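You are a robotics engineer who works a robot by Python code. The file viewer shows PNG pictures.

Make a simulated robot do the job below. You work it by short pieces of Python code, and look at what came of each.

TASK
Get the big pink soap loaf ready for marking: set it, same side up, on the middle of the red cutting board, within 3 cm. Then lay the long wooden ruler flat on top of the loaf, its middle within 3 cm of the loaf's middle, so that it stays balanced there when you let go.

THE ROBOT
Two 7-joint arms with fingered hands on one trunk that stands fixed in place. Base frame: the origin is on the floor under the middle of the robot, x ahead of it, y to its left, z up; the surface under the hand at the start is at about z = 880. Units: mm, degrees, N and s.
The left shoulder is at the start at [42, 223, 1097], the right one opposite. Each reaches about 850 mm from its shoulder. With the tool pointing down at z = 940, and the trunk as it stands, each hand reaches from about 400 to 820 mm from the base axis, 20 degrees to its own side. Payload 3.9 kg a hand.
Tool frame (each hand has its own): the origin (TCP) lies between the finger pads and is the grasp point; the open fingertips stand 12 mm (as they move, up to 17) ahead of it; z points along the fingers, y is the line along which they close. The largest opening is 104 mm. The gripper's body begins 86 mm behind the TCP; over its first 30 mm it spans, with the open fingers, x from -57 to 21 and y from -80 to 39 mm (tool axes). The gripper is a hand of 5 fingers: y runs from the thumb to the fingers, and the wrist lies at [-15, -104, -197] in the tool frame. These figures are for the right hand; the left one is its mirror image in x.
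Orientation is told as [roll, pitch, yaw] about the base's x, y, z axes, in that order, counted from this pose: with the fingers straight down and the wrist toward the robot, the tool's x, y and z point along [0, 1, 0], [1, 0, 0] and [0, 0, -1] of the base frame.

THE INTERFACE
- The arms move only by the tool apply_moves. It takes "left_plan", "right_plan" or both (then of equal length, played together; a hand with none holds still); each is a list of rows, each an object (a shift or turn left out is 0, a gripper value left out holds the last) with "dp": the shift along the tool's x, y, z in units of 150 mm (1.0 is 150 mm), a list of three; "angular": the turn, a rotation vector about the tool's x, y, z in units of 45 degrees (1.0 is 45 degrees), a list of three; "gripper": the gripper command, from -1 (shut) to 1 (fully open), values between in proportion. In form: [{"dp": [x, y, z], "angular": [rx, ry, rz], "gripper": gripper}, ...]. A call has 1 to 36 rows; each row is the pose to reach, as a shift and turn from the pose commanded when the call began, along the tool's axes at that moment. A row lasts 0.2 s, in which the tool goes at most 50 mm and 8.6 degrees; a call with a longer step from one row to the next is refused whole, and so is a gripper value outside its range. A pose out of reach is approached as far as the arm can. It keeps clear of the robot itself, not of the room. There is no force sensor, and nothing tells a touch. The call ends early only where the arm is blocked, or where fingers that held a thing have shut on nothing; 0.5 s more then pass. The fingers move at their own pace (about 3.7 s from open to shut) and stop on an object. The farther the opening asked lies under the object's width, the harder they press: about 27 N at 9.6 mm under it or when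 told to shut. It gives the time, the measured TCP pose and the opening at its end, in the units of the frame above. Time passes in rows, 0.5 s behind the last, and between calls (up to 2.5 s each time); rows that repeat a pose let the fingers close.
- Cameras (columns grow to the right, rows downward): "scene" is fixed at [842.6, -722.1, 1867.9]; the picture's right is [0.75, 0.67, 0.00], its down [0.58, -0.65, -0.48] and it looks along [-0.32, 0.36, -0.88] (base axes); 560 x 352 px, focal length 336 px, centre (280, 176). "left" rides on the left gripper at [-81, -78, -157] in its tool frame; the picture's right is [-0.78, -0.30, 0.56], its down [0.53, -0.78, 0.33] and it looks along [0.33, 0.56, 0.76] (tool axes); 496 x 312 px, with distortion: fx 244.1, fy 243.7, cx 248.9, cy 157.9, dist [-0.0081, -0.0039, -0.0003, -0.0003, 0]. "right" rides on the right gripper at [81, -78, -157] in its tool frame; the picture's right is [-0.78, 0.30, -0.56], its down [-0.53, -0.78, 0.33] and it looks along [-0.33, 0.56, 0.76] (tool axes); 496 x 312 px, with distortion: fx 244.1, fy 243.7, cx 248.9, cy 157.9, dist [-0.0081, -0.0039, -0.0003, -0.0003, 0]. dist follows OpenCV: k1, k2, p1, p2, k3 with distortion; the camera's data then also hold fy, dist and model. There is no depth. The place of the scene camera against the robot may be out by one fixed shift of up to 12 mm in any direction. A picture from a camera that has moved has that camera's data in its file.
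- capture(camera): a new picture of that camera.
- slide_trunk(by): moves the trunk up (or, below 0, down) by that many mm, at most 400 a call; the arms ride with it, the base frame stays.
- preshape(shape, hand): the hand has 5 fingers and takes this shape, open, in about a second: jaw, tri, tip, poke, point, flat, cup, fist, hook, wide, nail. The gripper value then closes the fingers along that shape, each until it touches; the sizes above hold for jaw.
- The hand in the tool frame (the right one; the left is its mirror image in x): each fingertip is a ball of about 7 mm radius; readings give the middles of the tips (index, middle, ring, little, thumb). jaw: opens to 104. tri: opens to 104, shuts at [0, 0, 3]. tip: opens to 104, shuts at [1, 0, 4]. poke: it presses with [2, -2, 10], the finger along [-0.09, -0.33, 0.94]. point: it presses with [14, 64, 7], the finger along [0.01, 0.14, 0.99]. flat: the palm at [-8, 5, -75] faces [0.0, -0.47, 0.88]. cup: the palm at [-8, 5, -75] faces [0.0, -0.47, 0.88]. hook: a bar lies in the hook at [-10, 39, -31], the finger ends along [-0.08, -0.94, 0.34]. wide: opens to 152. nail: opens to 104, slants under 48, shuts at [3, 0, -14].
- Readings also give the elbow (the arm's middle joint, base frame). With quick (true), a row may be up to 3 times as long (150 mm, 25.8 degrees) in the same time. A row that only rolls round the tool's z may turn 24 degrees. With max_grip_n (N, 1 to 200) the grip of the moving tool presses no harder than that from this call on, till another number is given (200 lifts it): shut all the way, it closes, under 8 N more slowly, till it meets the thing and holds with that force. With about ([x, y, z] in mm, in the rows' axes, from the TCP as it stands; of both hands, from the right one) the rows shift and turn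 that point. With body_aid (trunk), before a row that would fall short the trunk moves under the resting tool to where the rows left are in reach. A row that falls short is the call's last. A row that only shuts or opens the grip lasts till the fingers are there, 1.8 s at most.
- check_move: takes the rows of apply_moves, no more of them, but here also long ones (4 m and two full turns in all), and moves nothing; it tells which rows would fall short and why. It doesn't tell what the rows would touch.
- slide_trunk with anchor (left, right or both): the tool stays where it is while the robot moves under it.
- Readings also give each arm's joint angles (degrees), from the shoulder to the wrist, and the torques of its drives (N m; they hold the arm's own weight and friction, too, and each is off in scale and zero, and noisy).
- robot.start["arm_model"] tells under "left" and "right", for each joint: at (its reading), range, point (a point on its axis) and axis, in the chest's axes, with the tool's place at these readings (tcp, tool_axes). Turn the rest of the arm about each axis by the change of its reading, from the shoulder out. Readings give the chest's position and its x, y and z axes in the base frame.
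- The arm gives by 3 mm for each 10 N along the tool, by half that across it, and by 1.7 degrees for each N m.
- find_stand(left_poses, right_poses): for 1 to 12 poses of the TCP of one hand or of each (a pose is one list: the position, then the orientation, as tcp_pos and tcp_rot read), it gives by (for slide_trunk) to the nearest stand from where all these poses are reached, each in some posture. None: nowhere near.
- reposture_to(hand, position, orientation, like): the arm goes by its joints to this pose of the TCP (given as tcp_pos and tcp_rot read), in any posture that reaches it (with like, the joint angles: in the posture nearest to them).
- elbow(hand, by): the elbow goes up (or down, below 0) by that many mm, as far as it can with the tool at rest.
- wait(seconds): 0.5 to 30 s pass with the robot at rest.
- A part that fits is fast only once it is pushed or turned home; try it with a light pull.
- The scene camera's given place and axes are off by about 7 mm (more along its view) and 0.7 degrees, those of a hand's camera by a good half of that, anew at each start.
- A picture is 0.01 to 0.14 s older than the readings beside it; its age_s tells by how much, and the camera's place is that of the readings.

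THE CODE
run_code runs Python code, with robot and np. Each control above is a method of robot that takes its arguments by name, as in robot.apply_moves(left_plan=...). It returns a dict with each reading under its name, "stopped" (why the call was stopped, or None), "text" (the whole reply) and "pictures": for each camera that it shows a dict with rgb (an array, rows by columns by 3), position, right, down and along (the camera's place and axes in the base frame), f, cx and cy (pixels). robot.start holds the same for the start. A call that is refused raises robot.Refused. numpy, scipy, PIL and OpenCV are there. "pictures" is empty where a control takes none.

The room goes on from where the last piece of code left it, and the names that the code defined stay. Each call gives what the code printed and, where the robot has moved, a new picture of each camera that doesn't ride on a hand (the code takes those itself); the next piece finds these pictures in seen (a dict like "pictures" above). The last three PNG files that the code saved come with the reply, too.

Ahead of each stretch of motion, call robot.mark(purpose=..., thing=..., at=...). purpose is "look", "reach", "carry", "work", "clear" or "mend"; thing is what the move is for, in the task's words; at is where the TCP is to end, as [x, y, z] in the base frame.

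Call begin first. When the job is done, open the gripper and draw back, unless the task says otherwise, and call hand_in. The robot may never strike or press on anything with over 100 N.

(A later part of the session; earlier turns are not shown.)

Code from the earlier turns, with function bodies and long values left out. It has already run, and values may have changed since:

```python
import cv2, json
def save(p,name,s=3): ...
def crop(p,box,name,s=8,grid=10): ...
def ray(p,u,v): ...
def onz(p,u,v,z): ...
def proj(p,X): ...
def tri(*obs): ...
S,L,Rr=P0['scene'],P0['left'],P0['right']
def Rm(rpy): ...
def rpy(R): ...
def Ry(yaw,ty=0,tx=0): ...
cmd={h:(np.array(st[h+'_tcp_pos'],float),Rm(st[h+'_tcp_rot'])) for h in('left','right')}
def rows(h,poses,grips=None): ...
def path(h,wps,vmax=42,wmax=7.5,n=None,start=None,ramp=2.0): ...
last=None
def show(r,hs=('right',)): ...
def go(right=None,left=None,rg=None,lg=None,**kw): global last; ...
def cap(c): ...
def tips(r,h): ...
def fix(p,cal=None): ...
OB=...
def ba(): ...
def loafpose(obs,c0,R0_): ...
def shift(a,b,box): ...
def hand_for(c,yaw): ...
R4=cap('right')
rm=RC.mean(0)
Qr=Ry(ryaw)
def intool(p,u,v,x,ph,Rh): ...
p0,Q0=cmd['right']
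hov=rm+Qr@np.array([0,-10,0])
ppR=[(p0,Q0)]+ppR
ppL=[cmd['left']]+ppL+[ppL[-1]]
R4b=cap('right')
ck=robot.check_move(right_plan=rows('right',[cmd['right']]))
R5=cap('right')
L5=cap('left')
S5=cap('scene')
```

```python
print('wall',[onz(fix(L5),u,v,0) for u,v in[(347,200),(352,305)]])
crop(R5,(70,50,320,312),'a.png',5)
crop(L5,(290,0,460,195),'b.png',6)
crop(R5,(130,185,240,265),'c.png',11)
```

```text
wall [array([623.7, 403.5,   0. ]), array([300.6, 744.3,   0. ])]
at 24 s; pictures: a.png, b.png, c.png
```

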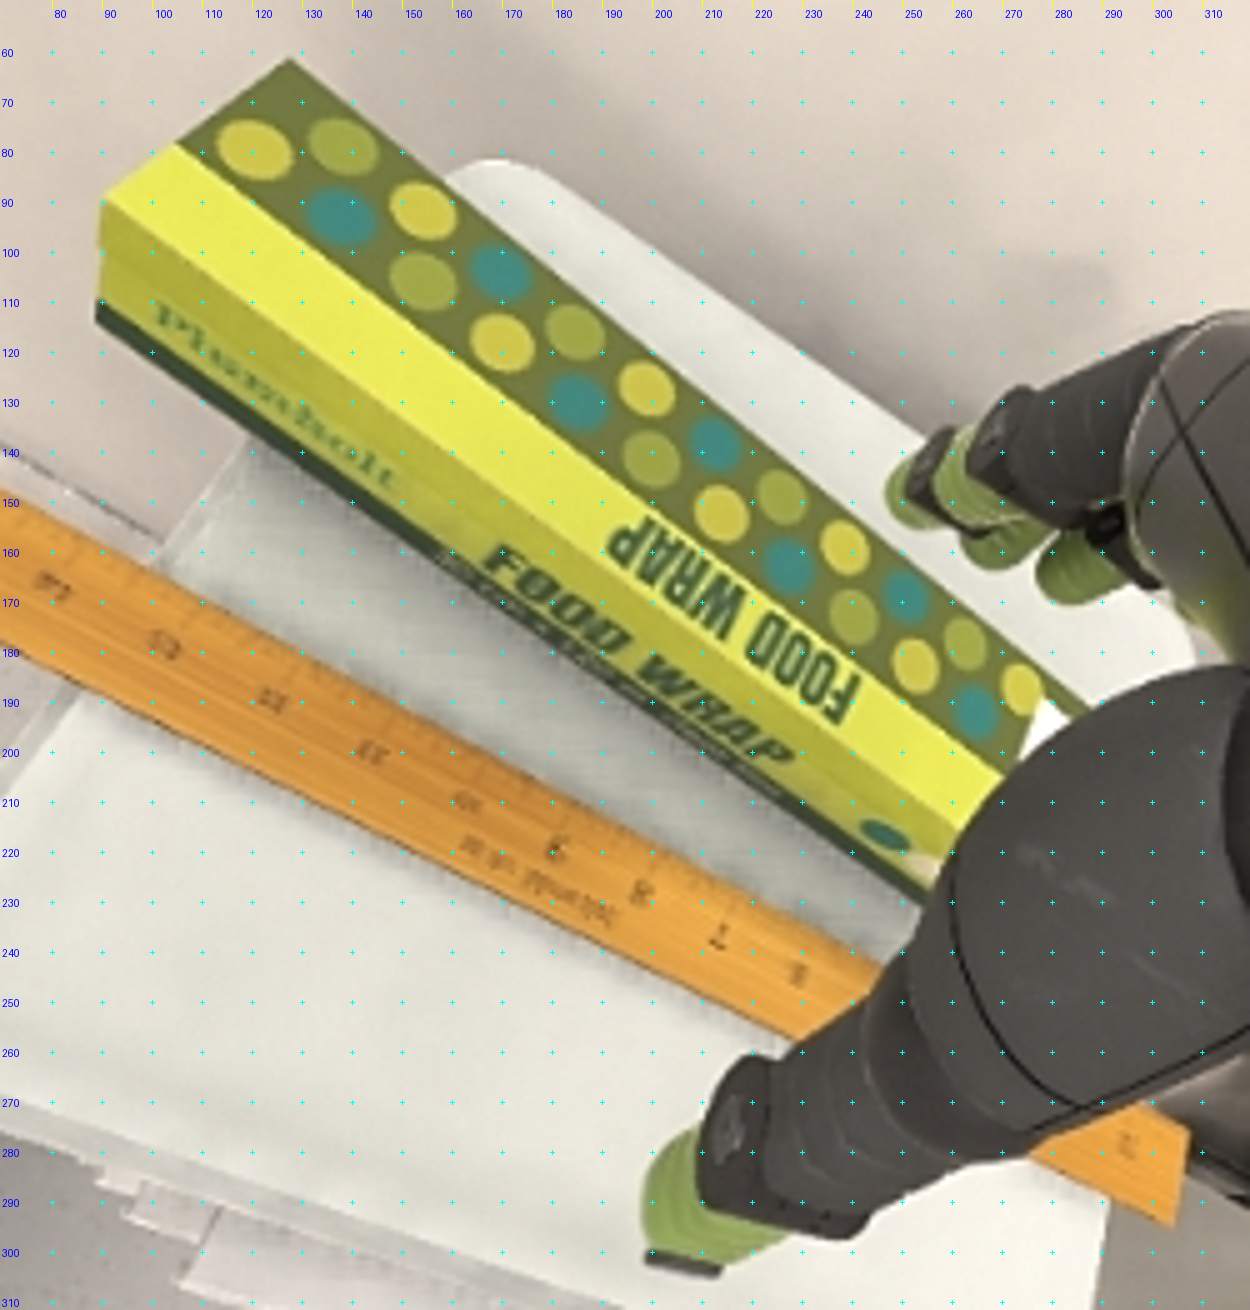

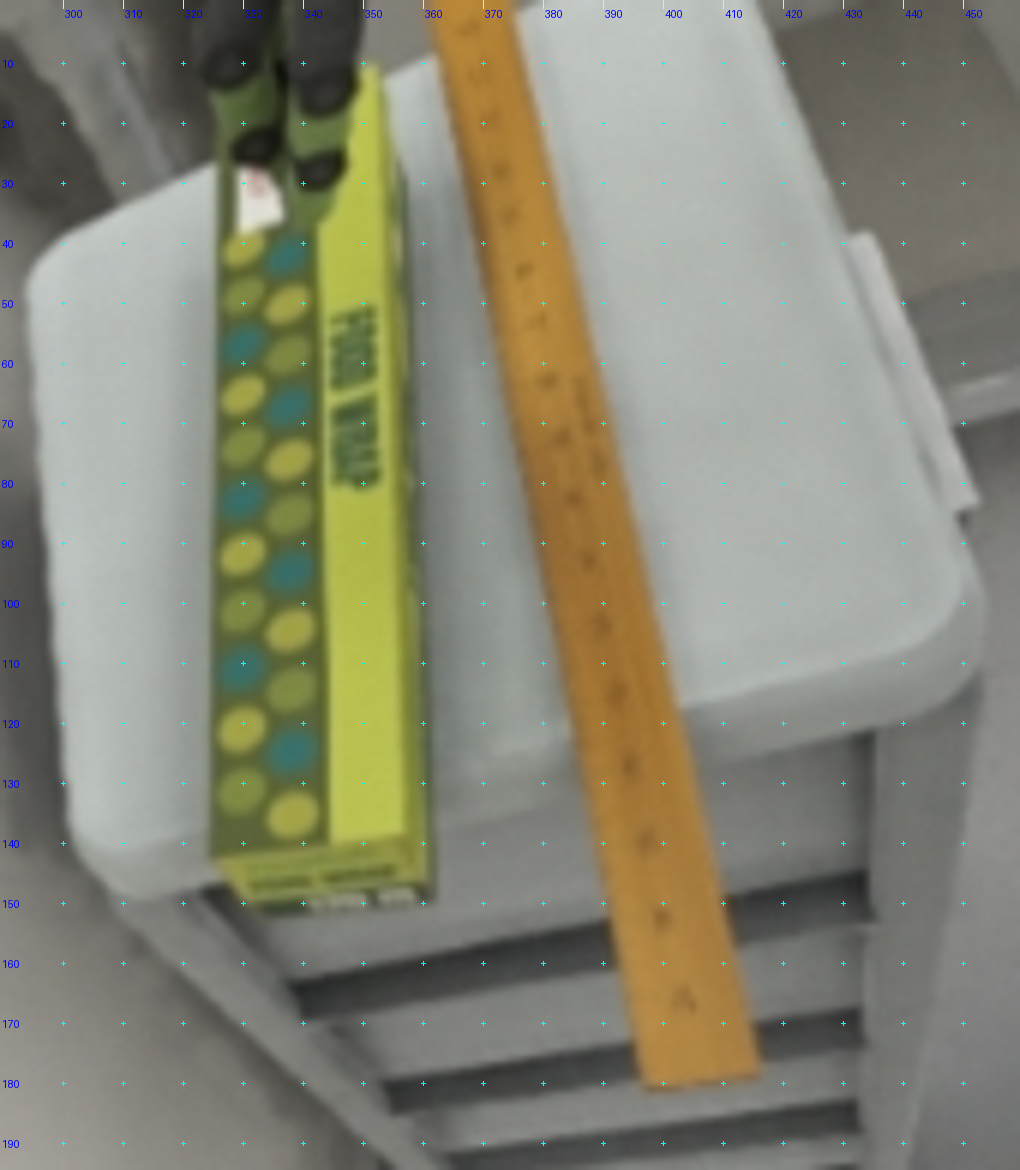

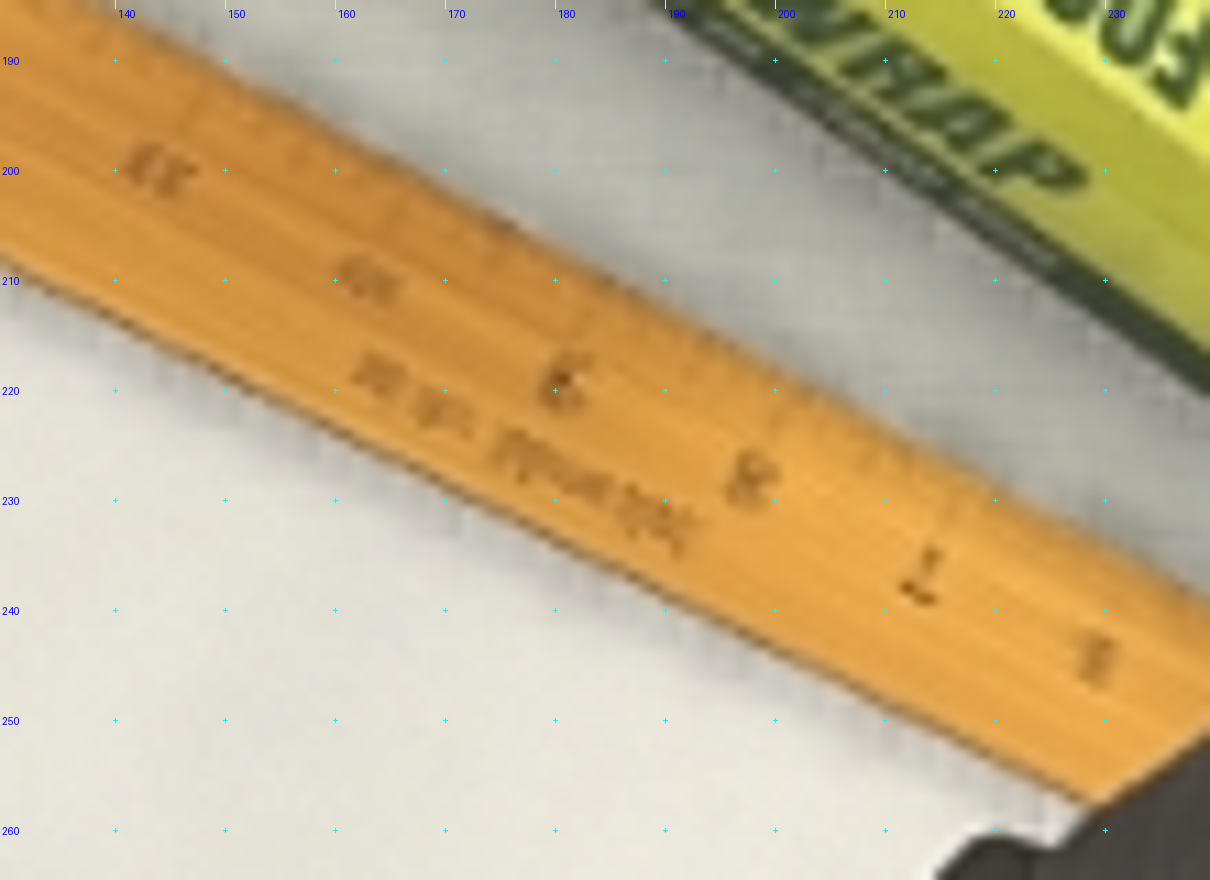

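```python
OB['ra'].append((R5,304.3,294.3)); OB['rb'].append((R5,307.7,275.5))
OB['rc']=[(S5,350.2,64.3),(L5,396.7,181.3)]; OB['rd']=[(S5,343.8,64.5),(L5,416.7,178.8)]
OB['n9']=[(R5,180.7,219.2),(L5,383,72.3)]
OB['n8']=[(R5,197.8,228),(L5,380.7,63)]
OB['n7']=[(R5,213.5,236.7),(L5,378.8,53.5),(L,292.5,270.3)]
OB['n6']=[(R5,229.2,244.5),(L5,376.7,44.5),(L,295.7,257.5)]
OB['n1']=[(R5,295,278.5),(L5,367.5,3.5),(L,312.5,196)]
OB['n11']=[(R5,143.8,200),(L5,387.5,93)]
OB['n14']=[(R5,80.3,166.8),(L5,394.3,127)]
OB['gn1']=[(R5,89.7,88.7),(L5,357,138.3)]
OB['gn1b']=[(R5,88.3,113.7),(L5,362,149.5)]
OB['gn0']=[(R5,127.5,61),(L5,324.3,142.8)]
OB['d1']=[(R5,120.3,79.5),(L5,338.2,135.2)]
OB['d2']=[(R5,170,118),(L5,337.8,104.4)]
OB['d3']=[(R5,213.8,152.3),(L5,337.5,76),(S,379.5,91.3)]
OB['d4']=[(R5,252.7,182.7),(L5,337.3,50.2),(S,382,104.7)]
OB['d5']=[(R5,238.4,158.8),(L5,330,65.3),(S,384.6,98)]
OB['d6']=[(R5,264.7,192),(L5,337.3,41.8),(L,253.5,244.7),(S,383,109.3)]
OB['doc1'].append((R4,255,66))
PT=ba()
RC=np.array([PT[k] for k in('ra','rb','rc','rd')]); d=(RC[0]+RC[1]-RC[2]-RC[3])/2
print(RC.mean(0),np.linalg.norm(d),np.degrees(np.arctan2(d[1],d[0])))
```

```text
scene [-3.86, 7.36, -0.11, -0.03, 0.21, 0.14]
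left [-1.3, -0.99, 3.73, -0.19, -0.21, 0.44]
right [2.45, 0.51, 0.39, 0.1, 0.28, -0.09]
l0 [ 345.8 -468.   938.3] [0.3, 0.4, 0.2]
l1 [ 407.8 -406.7  938.8] [0.4, 0.2, 0.1]
l2 [ 482.9 -481.2  938.9] [0.1, 0.1]
l3 [ 420.6 -542.9  938.3] [0.0, 0.0]
l0b [ 347.1 -468.7  878.4] [0.2, 0.1]
l1b [ 407.7 -407.8  878.3] [0.3, 0.2]
spot [ 404.6 -457.6  936.9] [0.2, 0.4, 0.3]
drop [ 344.6 -493.9  878.5] [0.1, 0.3, 0.2]
drop2 [ 393.4 -555.2  875.1] [0.6, 0.3]
b0 [ 611.6 -173.1  882.8] [1.2, 0.7, 0.7, 1.1]
b1 [ 429.2 -393.2  883. ] [0.3, 0.1]
b3 [ 943.3 -446.3  886.2] [0.5, 1.0, 1.5]
ra [639.4 -14.8 815.4] [0.4, 0.4, 0.3, 0.6]
rb [659.6   6.2 816.7] [0.5, 0.4, 0.2]
g0 [652.7 114.5 869. ] [0.0, 0.0]
g1 [610.9  74.7 869.3] [0.9, 0.4]
g1b [612.   77.4 813.3] [0.1, 0.0]
m0 [ 533.4 -530.2  982. ] [0.7, 0.4]
doc0 [692.7 -95.2 887.3] [0.3, 0.1, 0.3]
doc1 [ 931.3 -255.6  888.8] [0.5, 0.9, 0.3, 0.3]
doc2 [1056.7  -66.3  886. ] [0.2, 0.2]
rc [326.9 320.6 814.1] [0.3, 0.1]
rd [306.8 299.4 815.4] [0.1, 0.0]
n9 [482.6 154.4 818.6] [0.0, 0.0]
n8 [502.  136.8 816.7] [0.0, 0.0]
n7 [521.4 118.3 814.2] [0.4, 0.4, 0.3]
n6 [539.9 101.  815.4] [0.2, 0.2, 0.2]
n1 [631.7  13.9 817.7] [0.2, 0.5, 0.1]
n11 [445.8 189.2 818.2] [0.0, 0.0]
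n14 [391.  241.4 817.8] [0.2, 0.3]
gn1 [407.8 305.4 871.5] [0.0, 0.0]
gn1b [409.8 306.6 815. ] [0.2, 0.3]
gn0 [451.6 343.7 870.6] [0.1, 0.2]
d1 [438.9 318.1 871.4] [0.1, 0.2]
d2 [482.5 269.3 871.1] [0.1, 0.1]
d3 [526.2 219.8 870.9] [0.1, 0.2, 0.0]
d4 [570.6 170.1 869.9] [0.1, 0.1, 0.1]
d5 [559.7 205.6 870.6] [0.2, 0.2, 0.3]
d6 [585.6 153.1 869.3] [0.4, 0.3, 0.5, 0.2]
[483.2 152.9 815.4] 457.6857892527208 -43.37071316889289
at 24 s; pictures: none, as the robot has not moved
```

```python
rm=np.array([483.2,153.2,816.5]); ryaw=46.6; Qr=Ry(ryaw)
def rf(X): return Qr.T@(np.array(X)-rm)
print('edges',[rf(onz(fix(R5),u,v,816.5)) for u,v in[(150,190.3),(200,218.2),(230,234),(140,213.3),(180,233.2),(220,253.2),(180.7,219.2)]])
print('box',[rf(onz(fix(R5),u,v,813.5)) for u,v in[(200,192.7),(230,213.5),(88.3,113.7)]],rf(PT['gn1']),rf(PT['g1']),rf(onz(fix(R5),233,196,870.5)))
robot.mark(purpose='reach',thing='long wooden ruler',at=[483,153,812])
r=robot.preshape(shape='nail',hand='right'); show(r); last=r
R6=cap('right'); L6=cap('left'); crop(R6,(170,90,350,312),'a.png',5)
```

```text
edges [array([51.5, 14.8,  0. ]), array([-22.2,  13.7,   0. ]), array([-72. ,  14.1,   0. ]), array([ 47.5, -14.7,   0. ]), array([ -6.4, -14.6,   0. ]), array([-67.7, -14.8,   0. ]), array([0.7, 0.9, 0. ])]
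box [array([-8. , 46.1,  3. ]), array([-62.2,  41.5,   3. ]), array([159.1,  61.4,   3. ])] [159.4  58.8 -55. ] [-146.7   30.7  -52.8] [-31.6  40.2 -54. ]
t 25.0 stopped None chest [2.5, 1.8, 1101.1]
  right tcp_pos [478.9, 146.0, 965.1]
  right tcp_rot [-0.2, 0.2, 46.7]
  right opening 103.8
  right fingertips [[0.5, 57.7, 2.2], [-8.5, -3.7, -45.4], [-24.5, -7.6, -49.7], [-36.9, -9.3, -55.2], [0.6, -58.5, 2.1]]
  right joint angles [80.4, -1.0, -58.8, 90.1, 51.4, -88.7, 29.6]
  right joint torques [16.01, -1.29, 6.67, 3.54, -0.27, 0.62, 0.03]
  right elbow [360.9, -200.1, 1017.7]
at 25 s; pictures: scene, a.png
```

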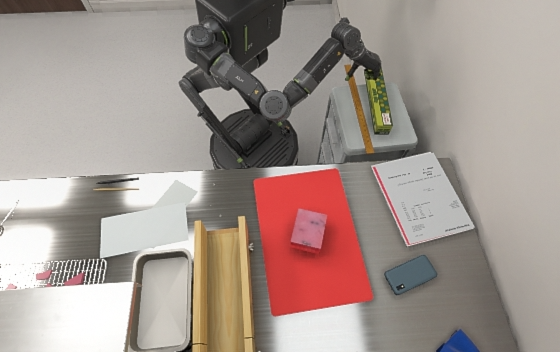

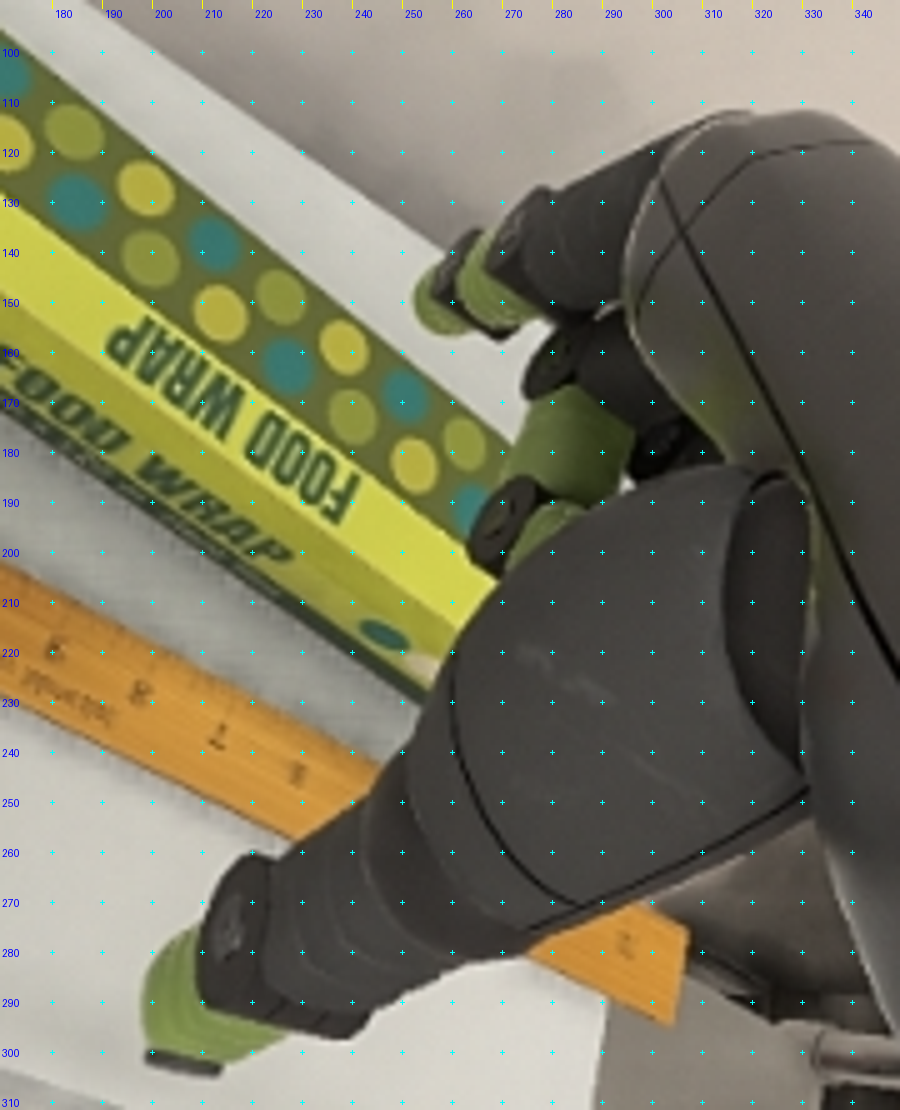

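```python
def at(x,y,z): 
    p=rm+Qr@np.array([x,y,0]); p[2]=z; return p
G=lambda o: 2*o/104-1
pp=path('right',[(at(-1,-12,893),Qr)],n=7,ramp=2)
go(right=pp,rg=[G(60)]*len(pp))
R7=cap('right'); L7=cap('left'); S7=cap('scene'); crop(R7,(150,90,350,312),'a.png',5); crop(L7,(310,0,440,120),'b.png',9); crop(S7,(325,35,405,125),'c.png',11)
print(robot.check_move(right_plan=rows('right',[cmd['right']]))['text'], tips(last,'right'))
```

```text
t 26.8 stopped None chest [2.5, 1.7, 1101.1]
  right tcp_pos [474.9, 143.3, 891.7]
  right tcp_rot [-0.2, 0.2, 46.7]
  right opening 60.0
  right fingertips [[0.4, 36.5, -5.3], [-9.5, -4.5, -47.5], [-24.9, -7.2, -54.6], [-35.7, -7.1, -61.8], [-0.1, -38.4, -5.9]]
  right joint angles [72.3, 1.8, -63.4, 92.6, 45.6, -82.8, 29.8]
  right joint torques [15.22, -2.45, 6.72, 4.28, -0.32, 0.68, 0.05]
  right elbow [343.4, -216.0, 974.1]
every row is in reach
right fingertips at the last pose, as now bent (base frame): [[499.0, 172.0, 898.0], [478.0, 136.0, 940.0], [487.0, 122.0, 948.0], [495.0, 114.0, 955.0], [448.0, 117.0, 899.0]] [[499.6 170.2 896.9]
 [478.7 133.7 939.2]
 [488.1 121.3 946.4]
 [496.  114.  953.6]
 [448.6 115.3 897.7]]
at 27 s; pictures: scene, a.png, b.png, c.png
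```

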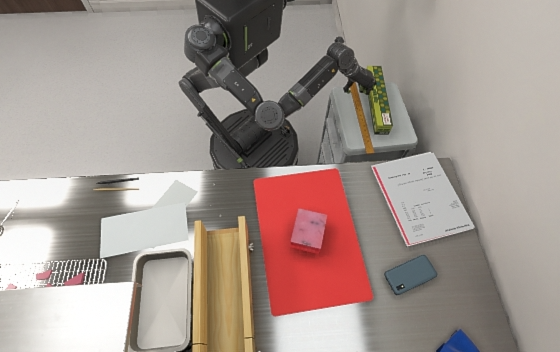

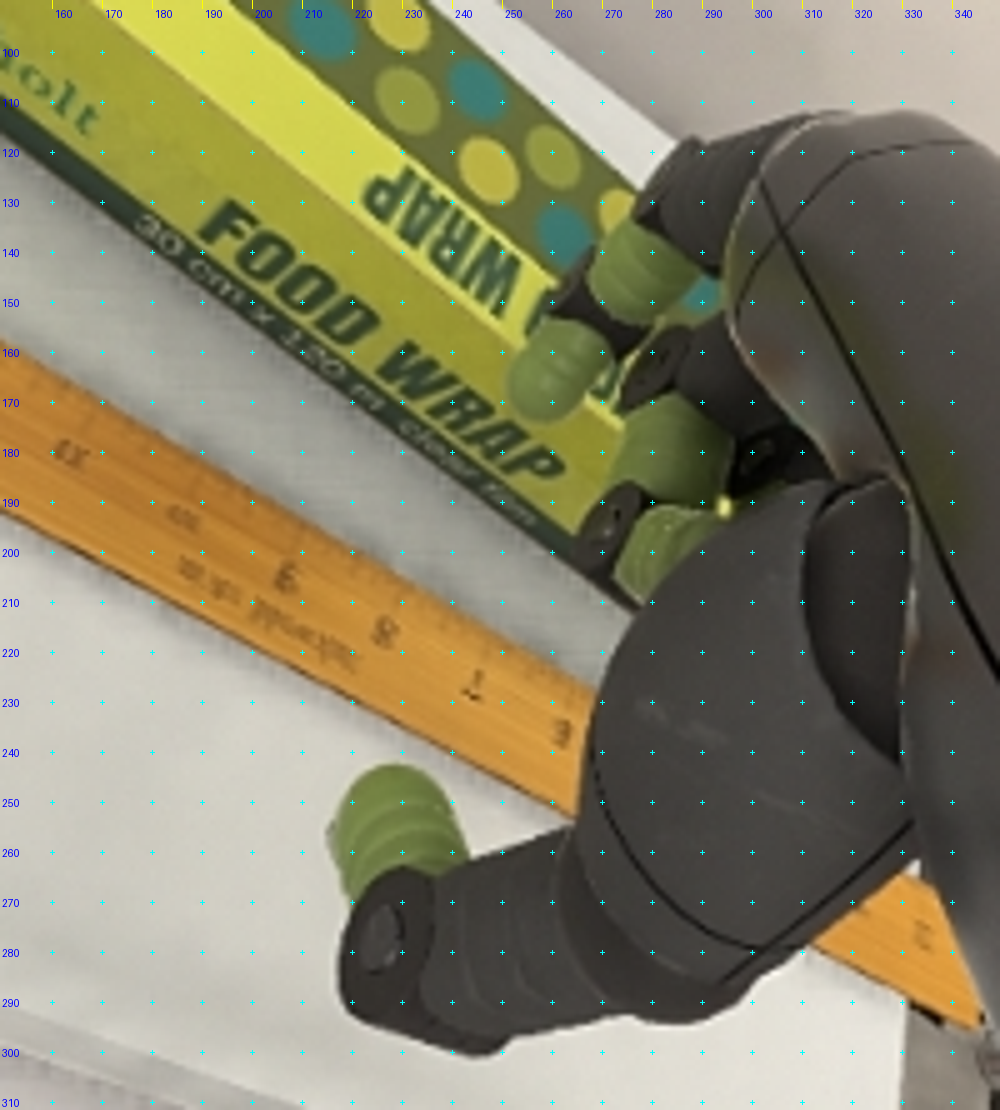

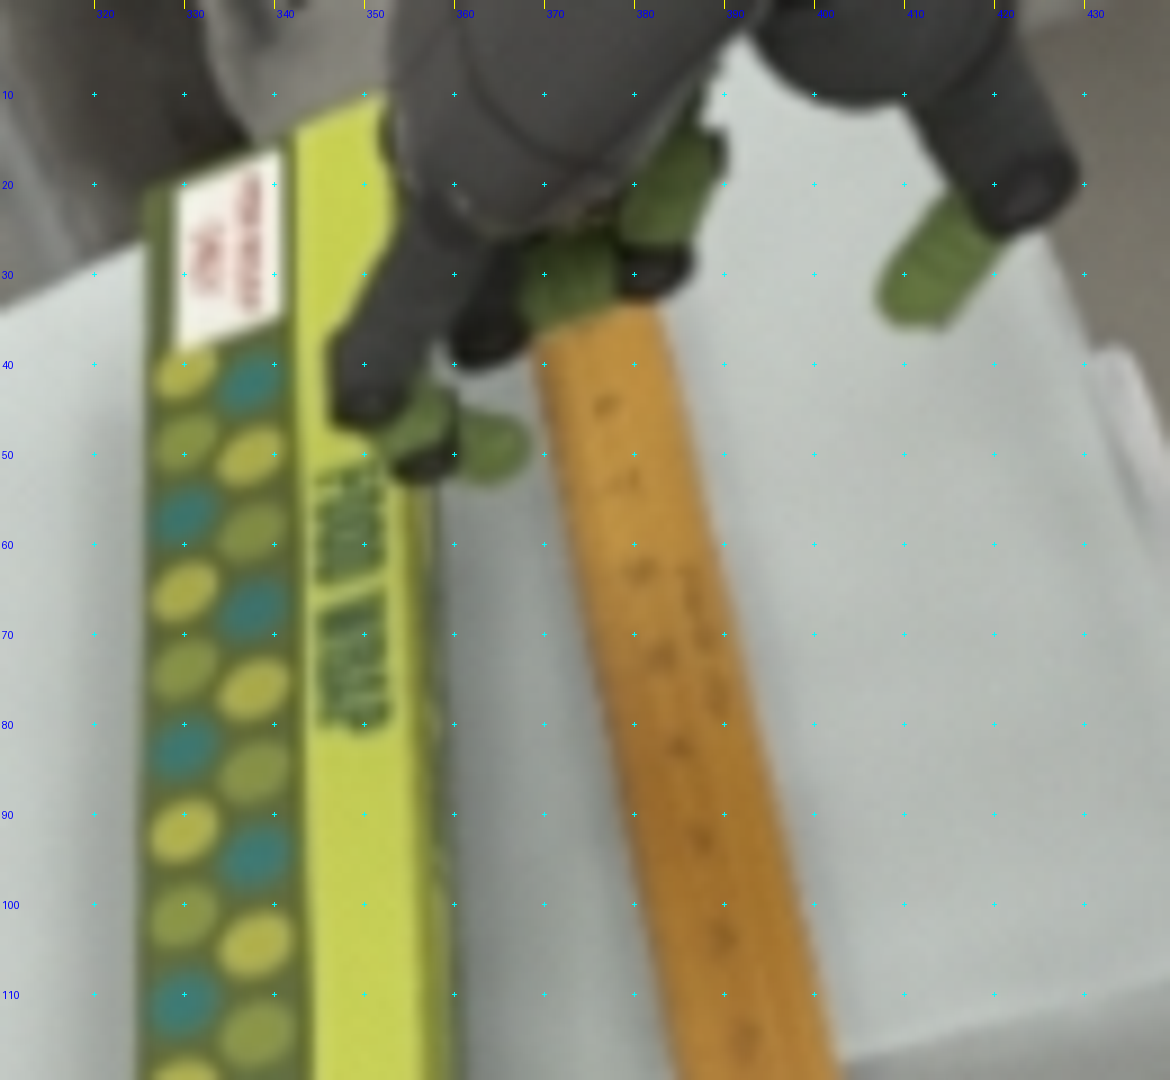

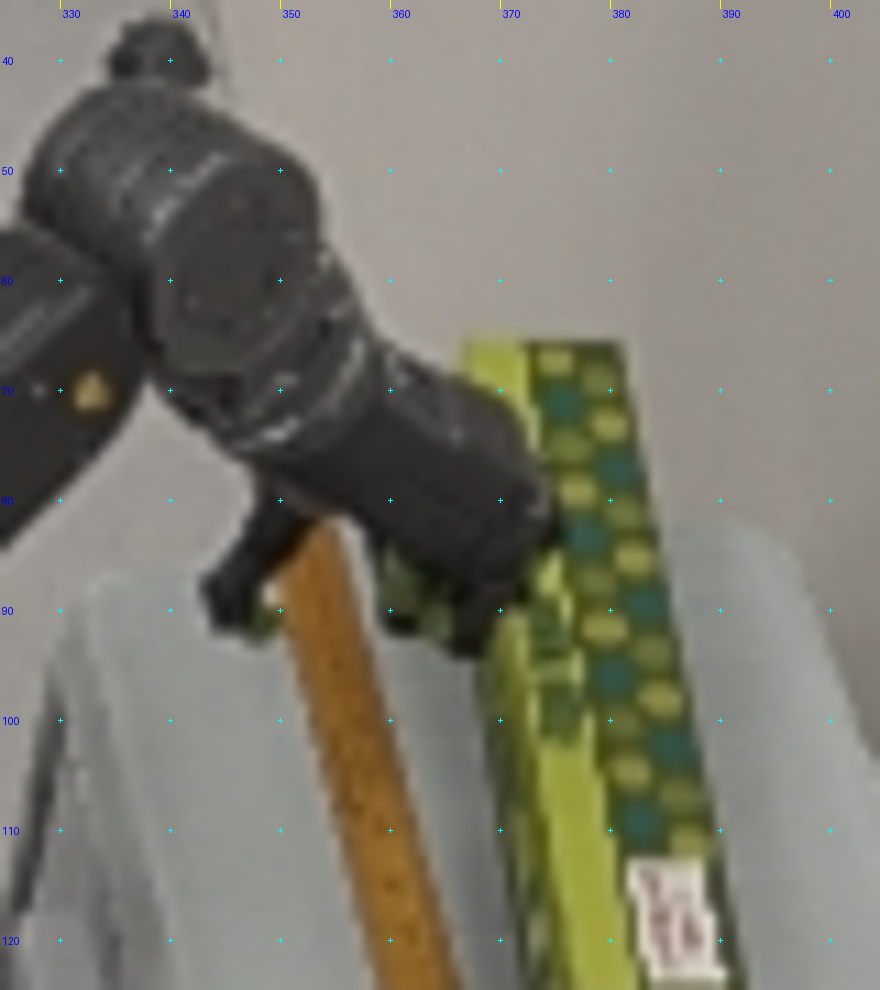

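```python
ph,Rh=np.array(last['right_tcp_pos']),Rm(last['right_tcp_rot'])
print('tcp in ruler frame',rf(ph))
for nme,(u,v),x in [('tip centre',(364.3,49.3),0.4),('tip inner',(368.5,49),0.4),('pip centre',(351,42.5),3),('pip outer',(345.7,42),3),('dip',(356.5,48.5),1),('mcp outer',(352.8,12),8),('mid pip outer',(359.5,36),-9),('thumb centre',(411.5,31.3),0),('thumb inner',(406.8,32),0),('thumb ip',(423,19.5),0)]:
    print(nme,intool(L7,u,v,x,ph,Rh))
print([proj(fix(L7),x) for x in tips(last,'right')],[proj(fix(R7),x) for x in tips(last,'right')])
for k,(u,v) in dict(n9=(206.7,204.7),n8=(226.3,215.8),n7=(244.5,226.5),n11=(163.7,180.7),n1=(334,276.5),d2=(237,111) ).items():
    if k[0]=='n': print(k,tri((fix(R7),u,v),*[(fix(p),a,b) for p,a,b in OB[k]]),tri((fix(R7),u,v),(fix(R5),*OB[k][0][1:])),rf(onz(fix(R7),u,v,816.5)))
print([rf(onz(fix(R7),u,v,816.5)) for u,v in[(200,186.5),(250,215.5),(200,218.3),(250,245)]],[rf(onz(fix(R7),u,v,813.5)) for u,v in[(200,154.5),(250,191.5)]],[rf(onz(fix(R7),u,v,870.5)) for u,v in[(200,113.5),(250,156)]])
```

```text
tcp in ruler frame [ -0.8 -12.9 -75.2]
tip centre [ 0.4 33.3 -7.8]
tip inner [ 0.4 26.8 -4.6]
pip centre [  3.   49.5 -39.1]
pip outer [  3.   57.  -45.2]
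dip [  1.   44.7 -17.9]
mcp outer [   8.    32.5 -102. ]
mid pip outer [ -9.   35.  -33.6]
thumb centre [  0.  -40.5  -6.7]
thumb inner [  0.  -33.8  -9.2]
thumb ip [  0.  -57.1 -22.5]
[array([362.7,  50.9]), array([383.1,  19.2]), array([382.6,   8.4]), array([380.7,   0.4]), array([410. ,  32.2])] [array([258.8, 162.1]), array([292.5, 200.1]), array([317.1, 213.3]), array([337.9, 219.2]), array([229.5, 249.8])]
n9 (array([483.4, 153.4, 816.7]), [1.0, 0.9, 0.3]) (array([485. , 153.6, 812.7]), [0.9, 0.9]) [-0.5 -0.5  0. ]
n8 (array([502.8, 135.9, 814.9]), [0.9, 0.8, 0.2]) (array([503.7, 135.9, 812.9]), [0.8, 0.8]) [-25.8  -0.4   0. ]
n7 (array([521.4, 117.9, 814.3]), [0.6, 1.0, 0.5, 0.2]) (array([520.4, 118.2, 815.6]), [0.8, 0.8]) [-51.1  -0.8   0. ]
n11 (array([446.8, 188.1, 815.6]), [1.4, 1.5, 0.2]) (array([449.7, 189.8, 805.7]), [1.3, 1.3]) [49.5 -0.9  0. ]
n1 (array([631.7,  13.7, 817.2]), [1.1, 0.2, 1.3, 0.2]) (array([635.3,  11.6, 812.7]), [0.3, 0.3]) [-203.4   -0.1    0. ]
[array([14.4, 13.2,  0. ]), array([-53.4,  13.8,   0. ]), array([  0.1, -16.3,   0. ]), array([-64.9, -16. ,   0. ])] [array([29.7, 47.5,  3. ]), array([-44.8,  41.9,   3. ])] [array([ 58.8,  50.2, -54. ]), array([ -2.5,  43.3, -54. ])]
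at 27 s; pictures: none, as the robot has not moved
```

```python
robot.mark(purpose='reach',thing='long wooden ruler',at=at(-1.3,-21,812).tolist())
pp=[(at(-1.1,-15,888),Qr),(at(-1.2,-19.5,875),Qr),(at(-1.3,-21,859),Qr),(at(-1.3,-21,843),Qr),(at(-1.3,-21,831),Qr),(at(-1.3,-21,824),Qr),(at(-1.3,-21,821),Qr)]
print(robot.check_move(right_plan=rows('right',pp+[(at(-1.3,-21,805),Qr)]))['text'])
go(right=pp,rg=[G(78)]*len(pp))
R8=cap('right'); L8=cap('left'); crop(R8,(150,90,350,312),'a.png',5); crop(L8,(330,10,450,110),'b.png',10)
print([rf(x) for x in tips(last,'right')[[0,4]]])
```

```text
every row is in reach
right fingertips at the last pose, as now bent (base frame): [[493.0, 165.0, 810.0], [472.0, 129.0, 852.0], [482.0, 116.0, 860.0], [489.0, 107.0, 867.0], [442.0, 110.0, 811.0]]
t 28.5 stopped None chest [2.9, 2.0, 1100.3]
  right tcp_pos [467.9, 138.0, 821.1]
  right tcp_rot [-0.2, 0.2, 46.7]
  right opening 79.8
  right fingertips [[-0.1, 46.0, 3.0], [-9.5, -4.5, -47.5], [-24.9, -7.2, -54.6], [-35.7, -7.1, -61.8], [-0.1, -47.5, 3.2]]
  right joint angles [65.9, 4.6, -68.5, 93.2, 40.4, -75.9, 30.5]
  right joint torques [14.25, -1.75, 6.38, 5.53, -0.33, 0.57, 0.11]
  right elbow [326.3, -230.3, 934.2]
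[array([ 0.6, 24.4, -1.4]), array([  0.5, -69.1,  -1.6])]
at 29 s; pictures: scene, a.png, b.png
```

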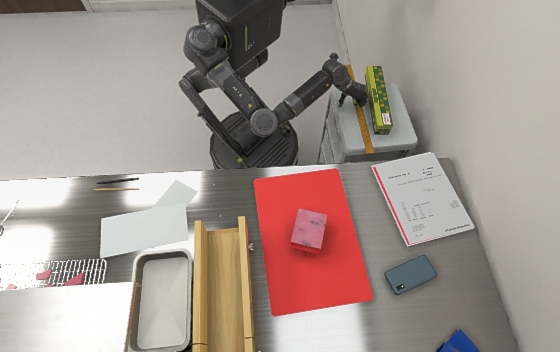

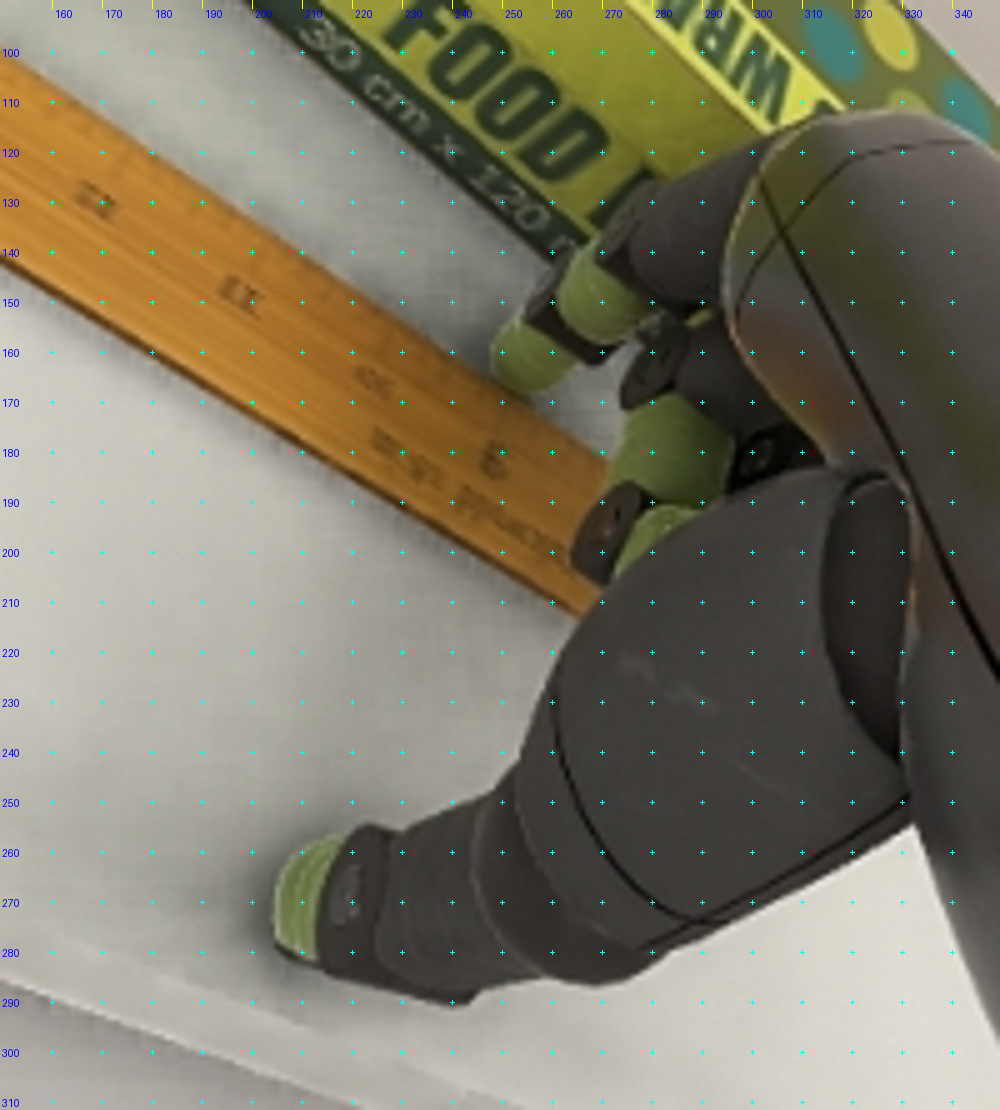

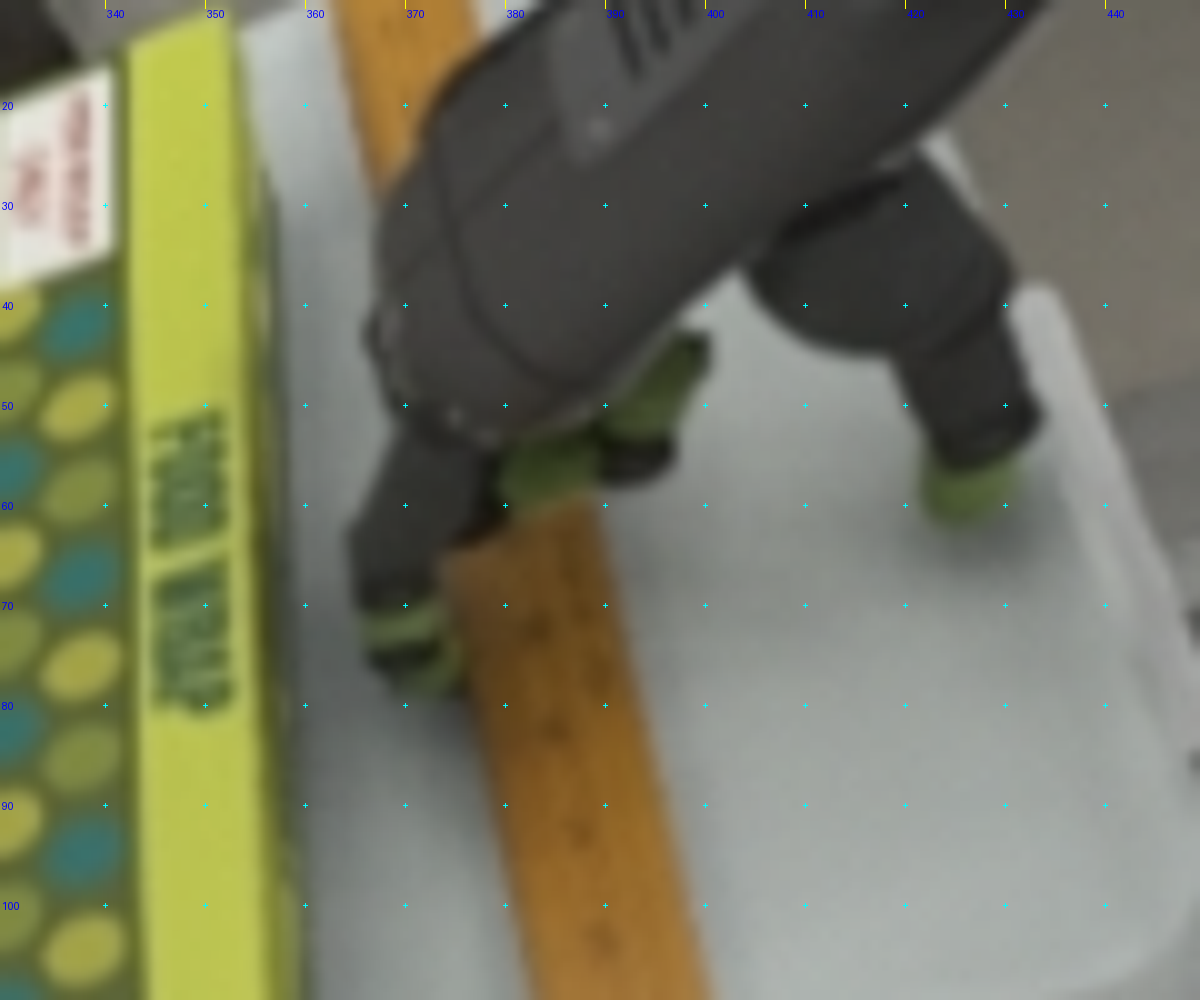

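```python
crop(R8,(0,0,280,220),'a.png',5)
def blob(p,u,v,r=7):
    g=p['rgb'][...,0].astype(float); bg=cv2.medianBlur(p['rgb'][...,0].copy(),13).astype(float)
    for _ in range(3):
        yy,xx=np.mgrid[:g.shape[0],:g.shape[1]]; m=((xx-u)**2+(yy-v)**2<r*r); w=np.clip((bg-g)/bg-0.06,0,None)*m
        u,v=(w*xx).sum()/w.sum(),(w*yy).sum()/w.sum()
    return u,v
for nme,p,ns in(('R8',R8,range(9,17)),('R7',R7,range(7,17)),('R5',R5,range(6,17))):
    obs=[]
    for n in ns:
        u,v=proj(fix(p),at((n-9)*25.4,0,815.5))
        if u>9 and v>9: obs.append((n,*blob(p,u,v,7 if nme!='R5' else 5.5)))
    X=np.array([rf(onz(fix(p),u,v,816.5)) for n,u,v in obs]); N=np.array([o[0] for o in obs]); a,b=np.polyfit(N-9,X[:,0],1)
    H=fix(p)['position'][2]; print(nme,a,b,'z',H-(H-816.5)*25.4/a,X[:,0]-a*(N-9)-b,X[:,1])
print(tri((fix(R8),248,181.3),(fix(R7),206.7,204.7),(fix(R5),180.7,219.2)),tri((fix(R8),197.5,148.5),(fix(R7),163.7,180.7),(fix(R5),143.8,200)))
```

```text
R8 25.25035428039577 0.5274987902322886 z 815.5315857556566 [ 0.  -0.1  0.1 -0.  -0.3  0.2  0.4 -0.3] [-0.5 -0.1  0.  -0.  -0.3 -0.2 -0.2  0. ]
R7 25.1882055779542 -0.7256152208182703 z 814.5391287698156 [-0.1 -0.1  0.3 -0.1  0.3 -0.1 -0.3  0.1  0.2 -0.2] [-1.7 -0.7 -2.1 -0.7 -0.7 -0.6 -0.8 -0.7 -0.6 -0.4]
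R5 25.463879707396266 0.5436053902805923 z 817.2764212455027 [-0.3  0.1  0.1  0.3 -0.1  0.2 -0.1 -0.3  0.1  0.1 -0.1] [ 1.  -0.5  0.8 -0.2  0.7  0.9  1.   0.8  1.1  1.3  1.4]
(array([483.9, 153.6, 815.2]), [0.2, 1.0, 0.8]) (array([447. , 188.5, 814.8]), [0.4, 1.6, 1.2])
at 29 s; pictures: a.png
```

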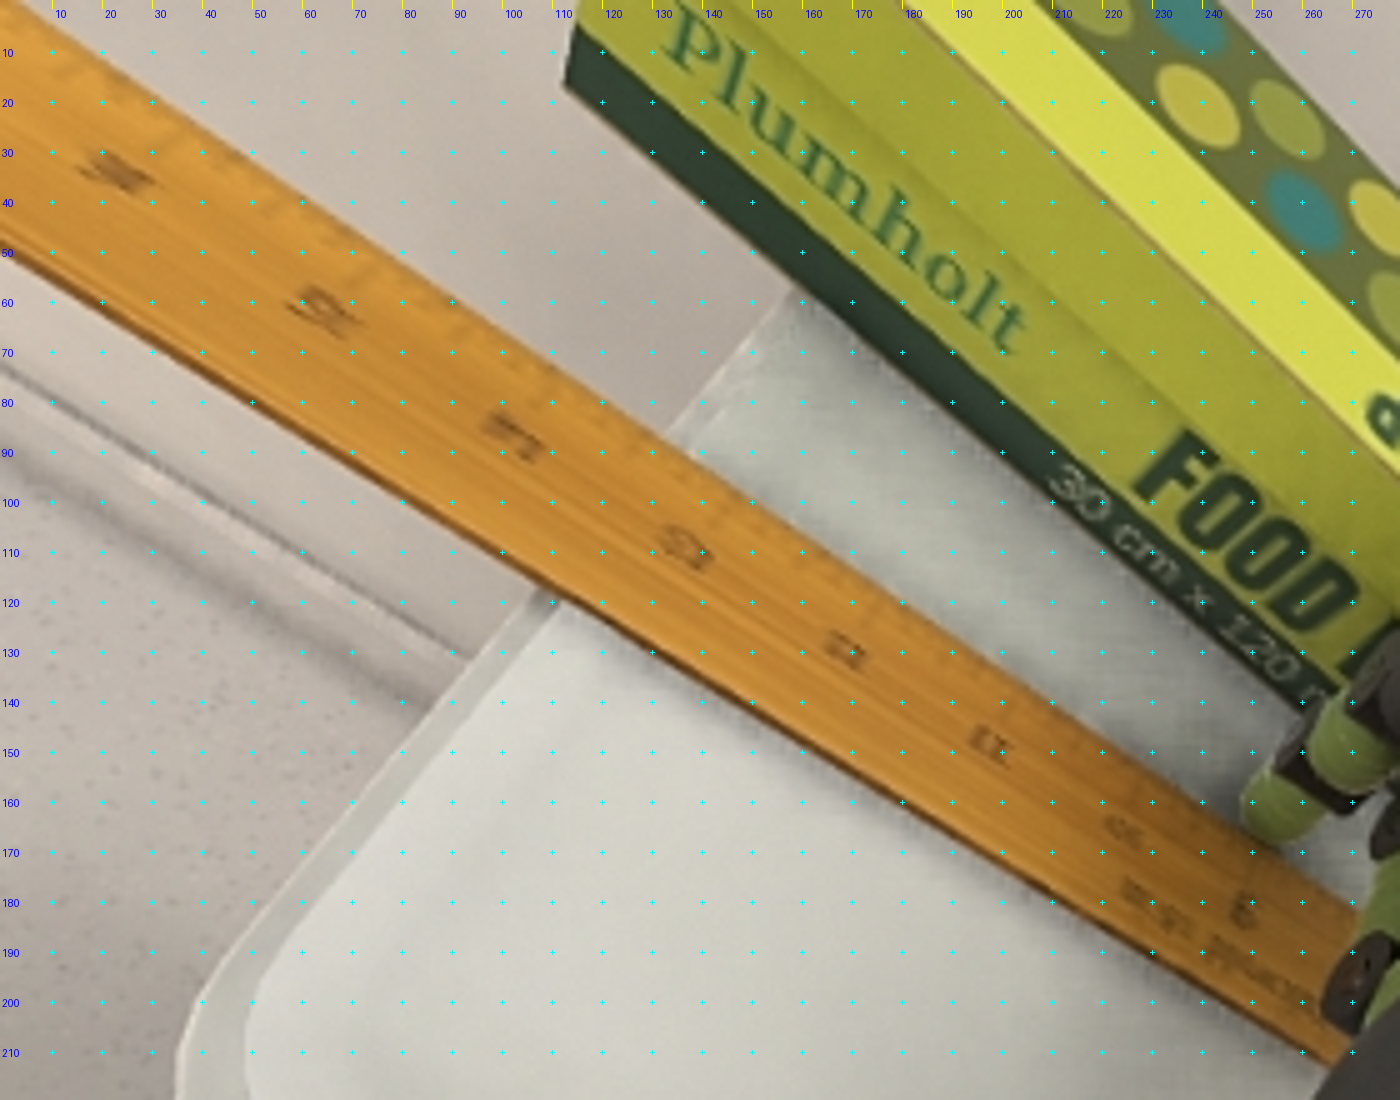

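```python
seq=[(74,820.3),(70,818.6),(66,816),(62,813.2),(58,810.5),(54,807.8),(50,805.4),(46,804.4),(42,804)]
pp=[(at(-1.5,-21,z),Qr) for o,z in seq]
go(right=pp,rg=[G(o) for o,z in seq])
R9=cap('right'); L9=cap('left'); crop(R9,(150,90,350,312),'a.png',5); crop(L9,(330,10,450,110),'b.png',10); save(L9,'c.png',2)
print([rf(x) for x in tips(last,'right')[[0,4]]])
```

```text
t 32.1 stopped None chest [2.5, 1.9, 1100.3]
  right tcp_pos [466.8, 137.9, 807.5]
  right tcp_rot [0.0, 0.0, 46.7]
  right opening 42.3
  right fingertips [[0.9, 26.9, -14.9], [-9.5, -4.5, -47.5], [-25.3, -7.0, -54.9], [-35.7, -7.1, -61.8], [1.1, -29.7, -14.8]]
  right joint angles [64.5, 4.8, -69.3, 92.7, 39.1, -74.2, 30.3]
  right joint torques [13.72, -1.75, 5.87, 4.89, -0.25, 0.47, 0.06]
  right elbow [328.1, -231.1, 930.5]
[array([ 2.4,  4.5, -5.9]), array([  2.5, -52.1,  -5.8])]
at 32 s; pictures: scene, a.png, b.png, c.png
```

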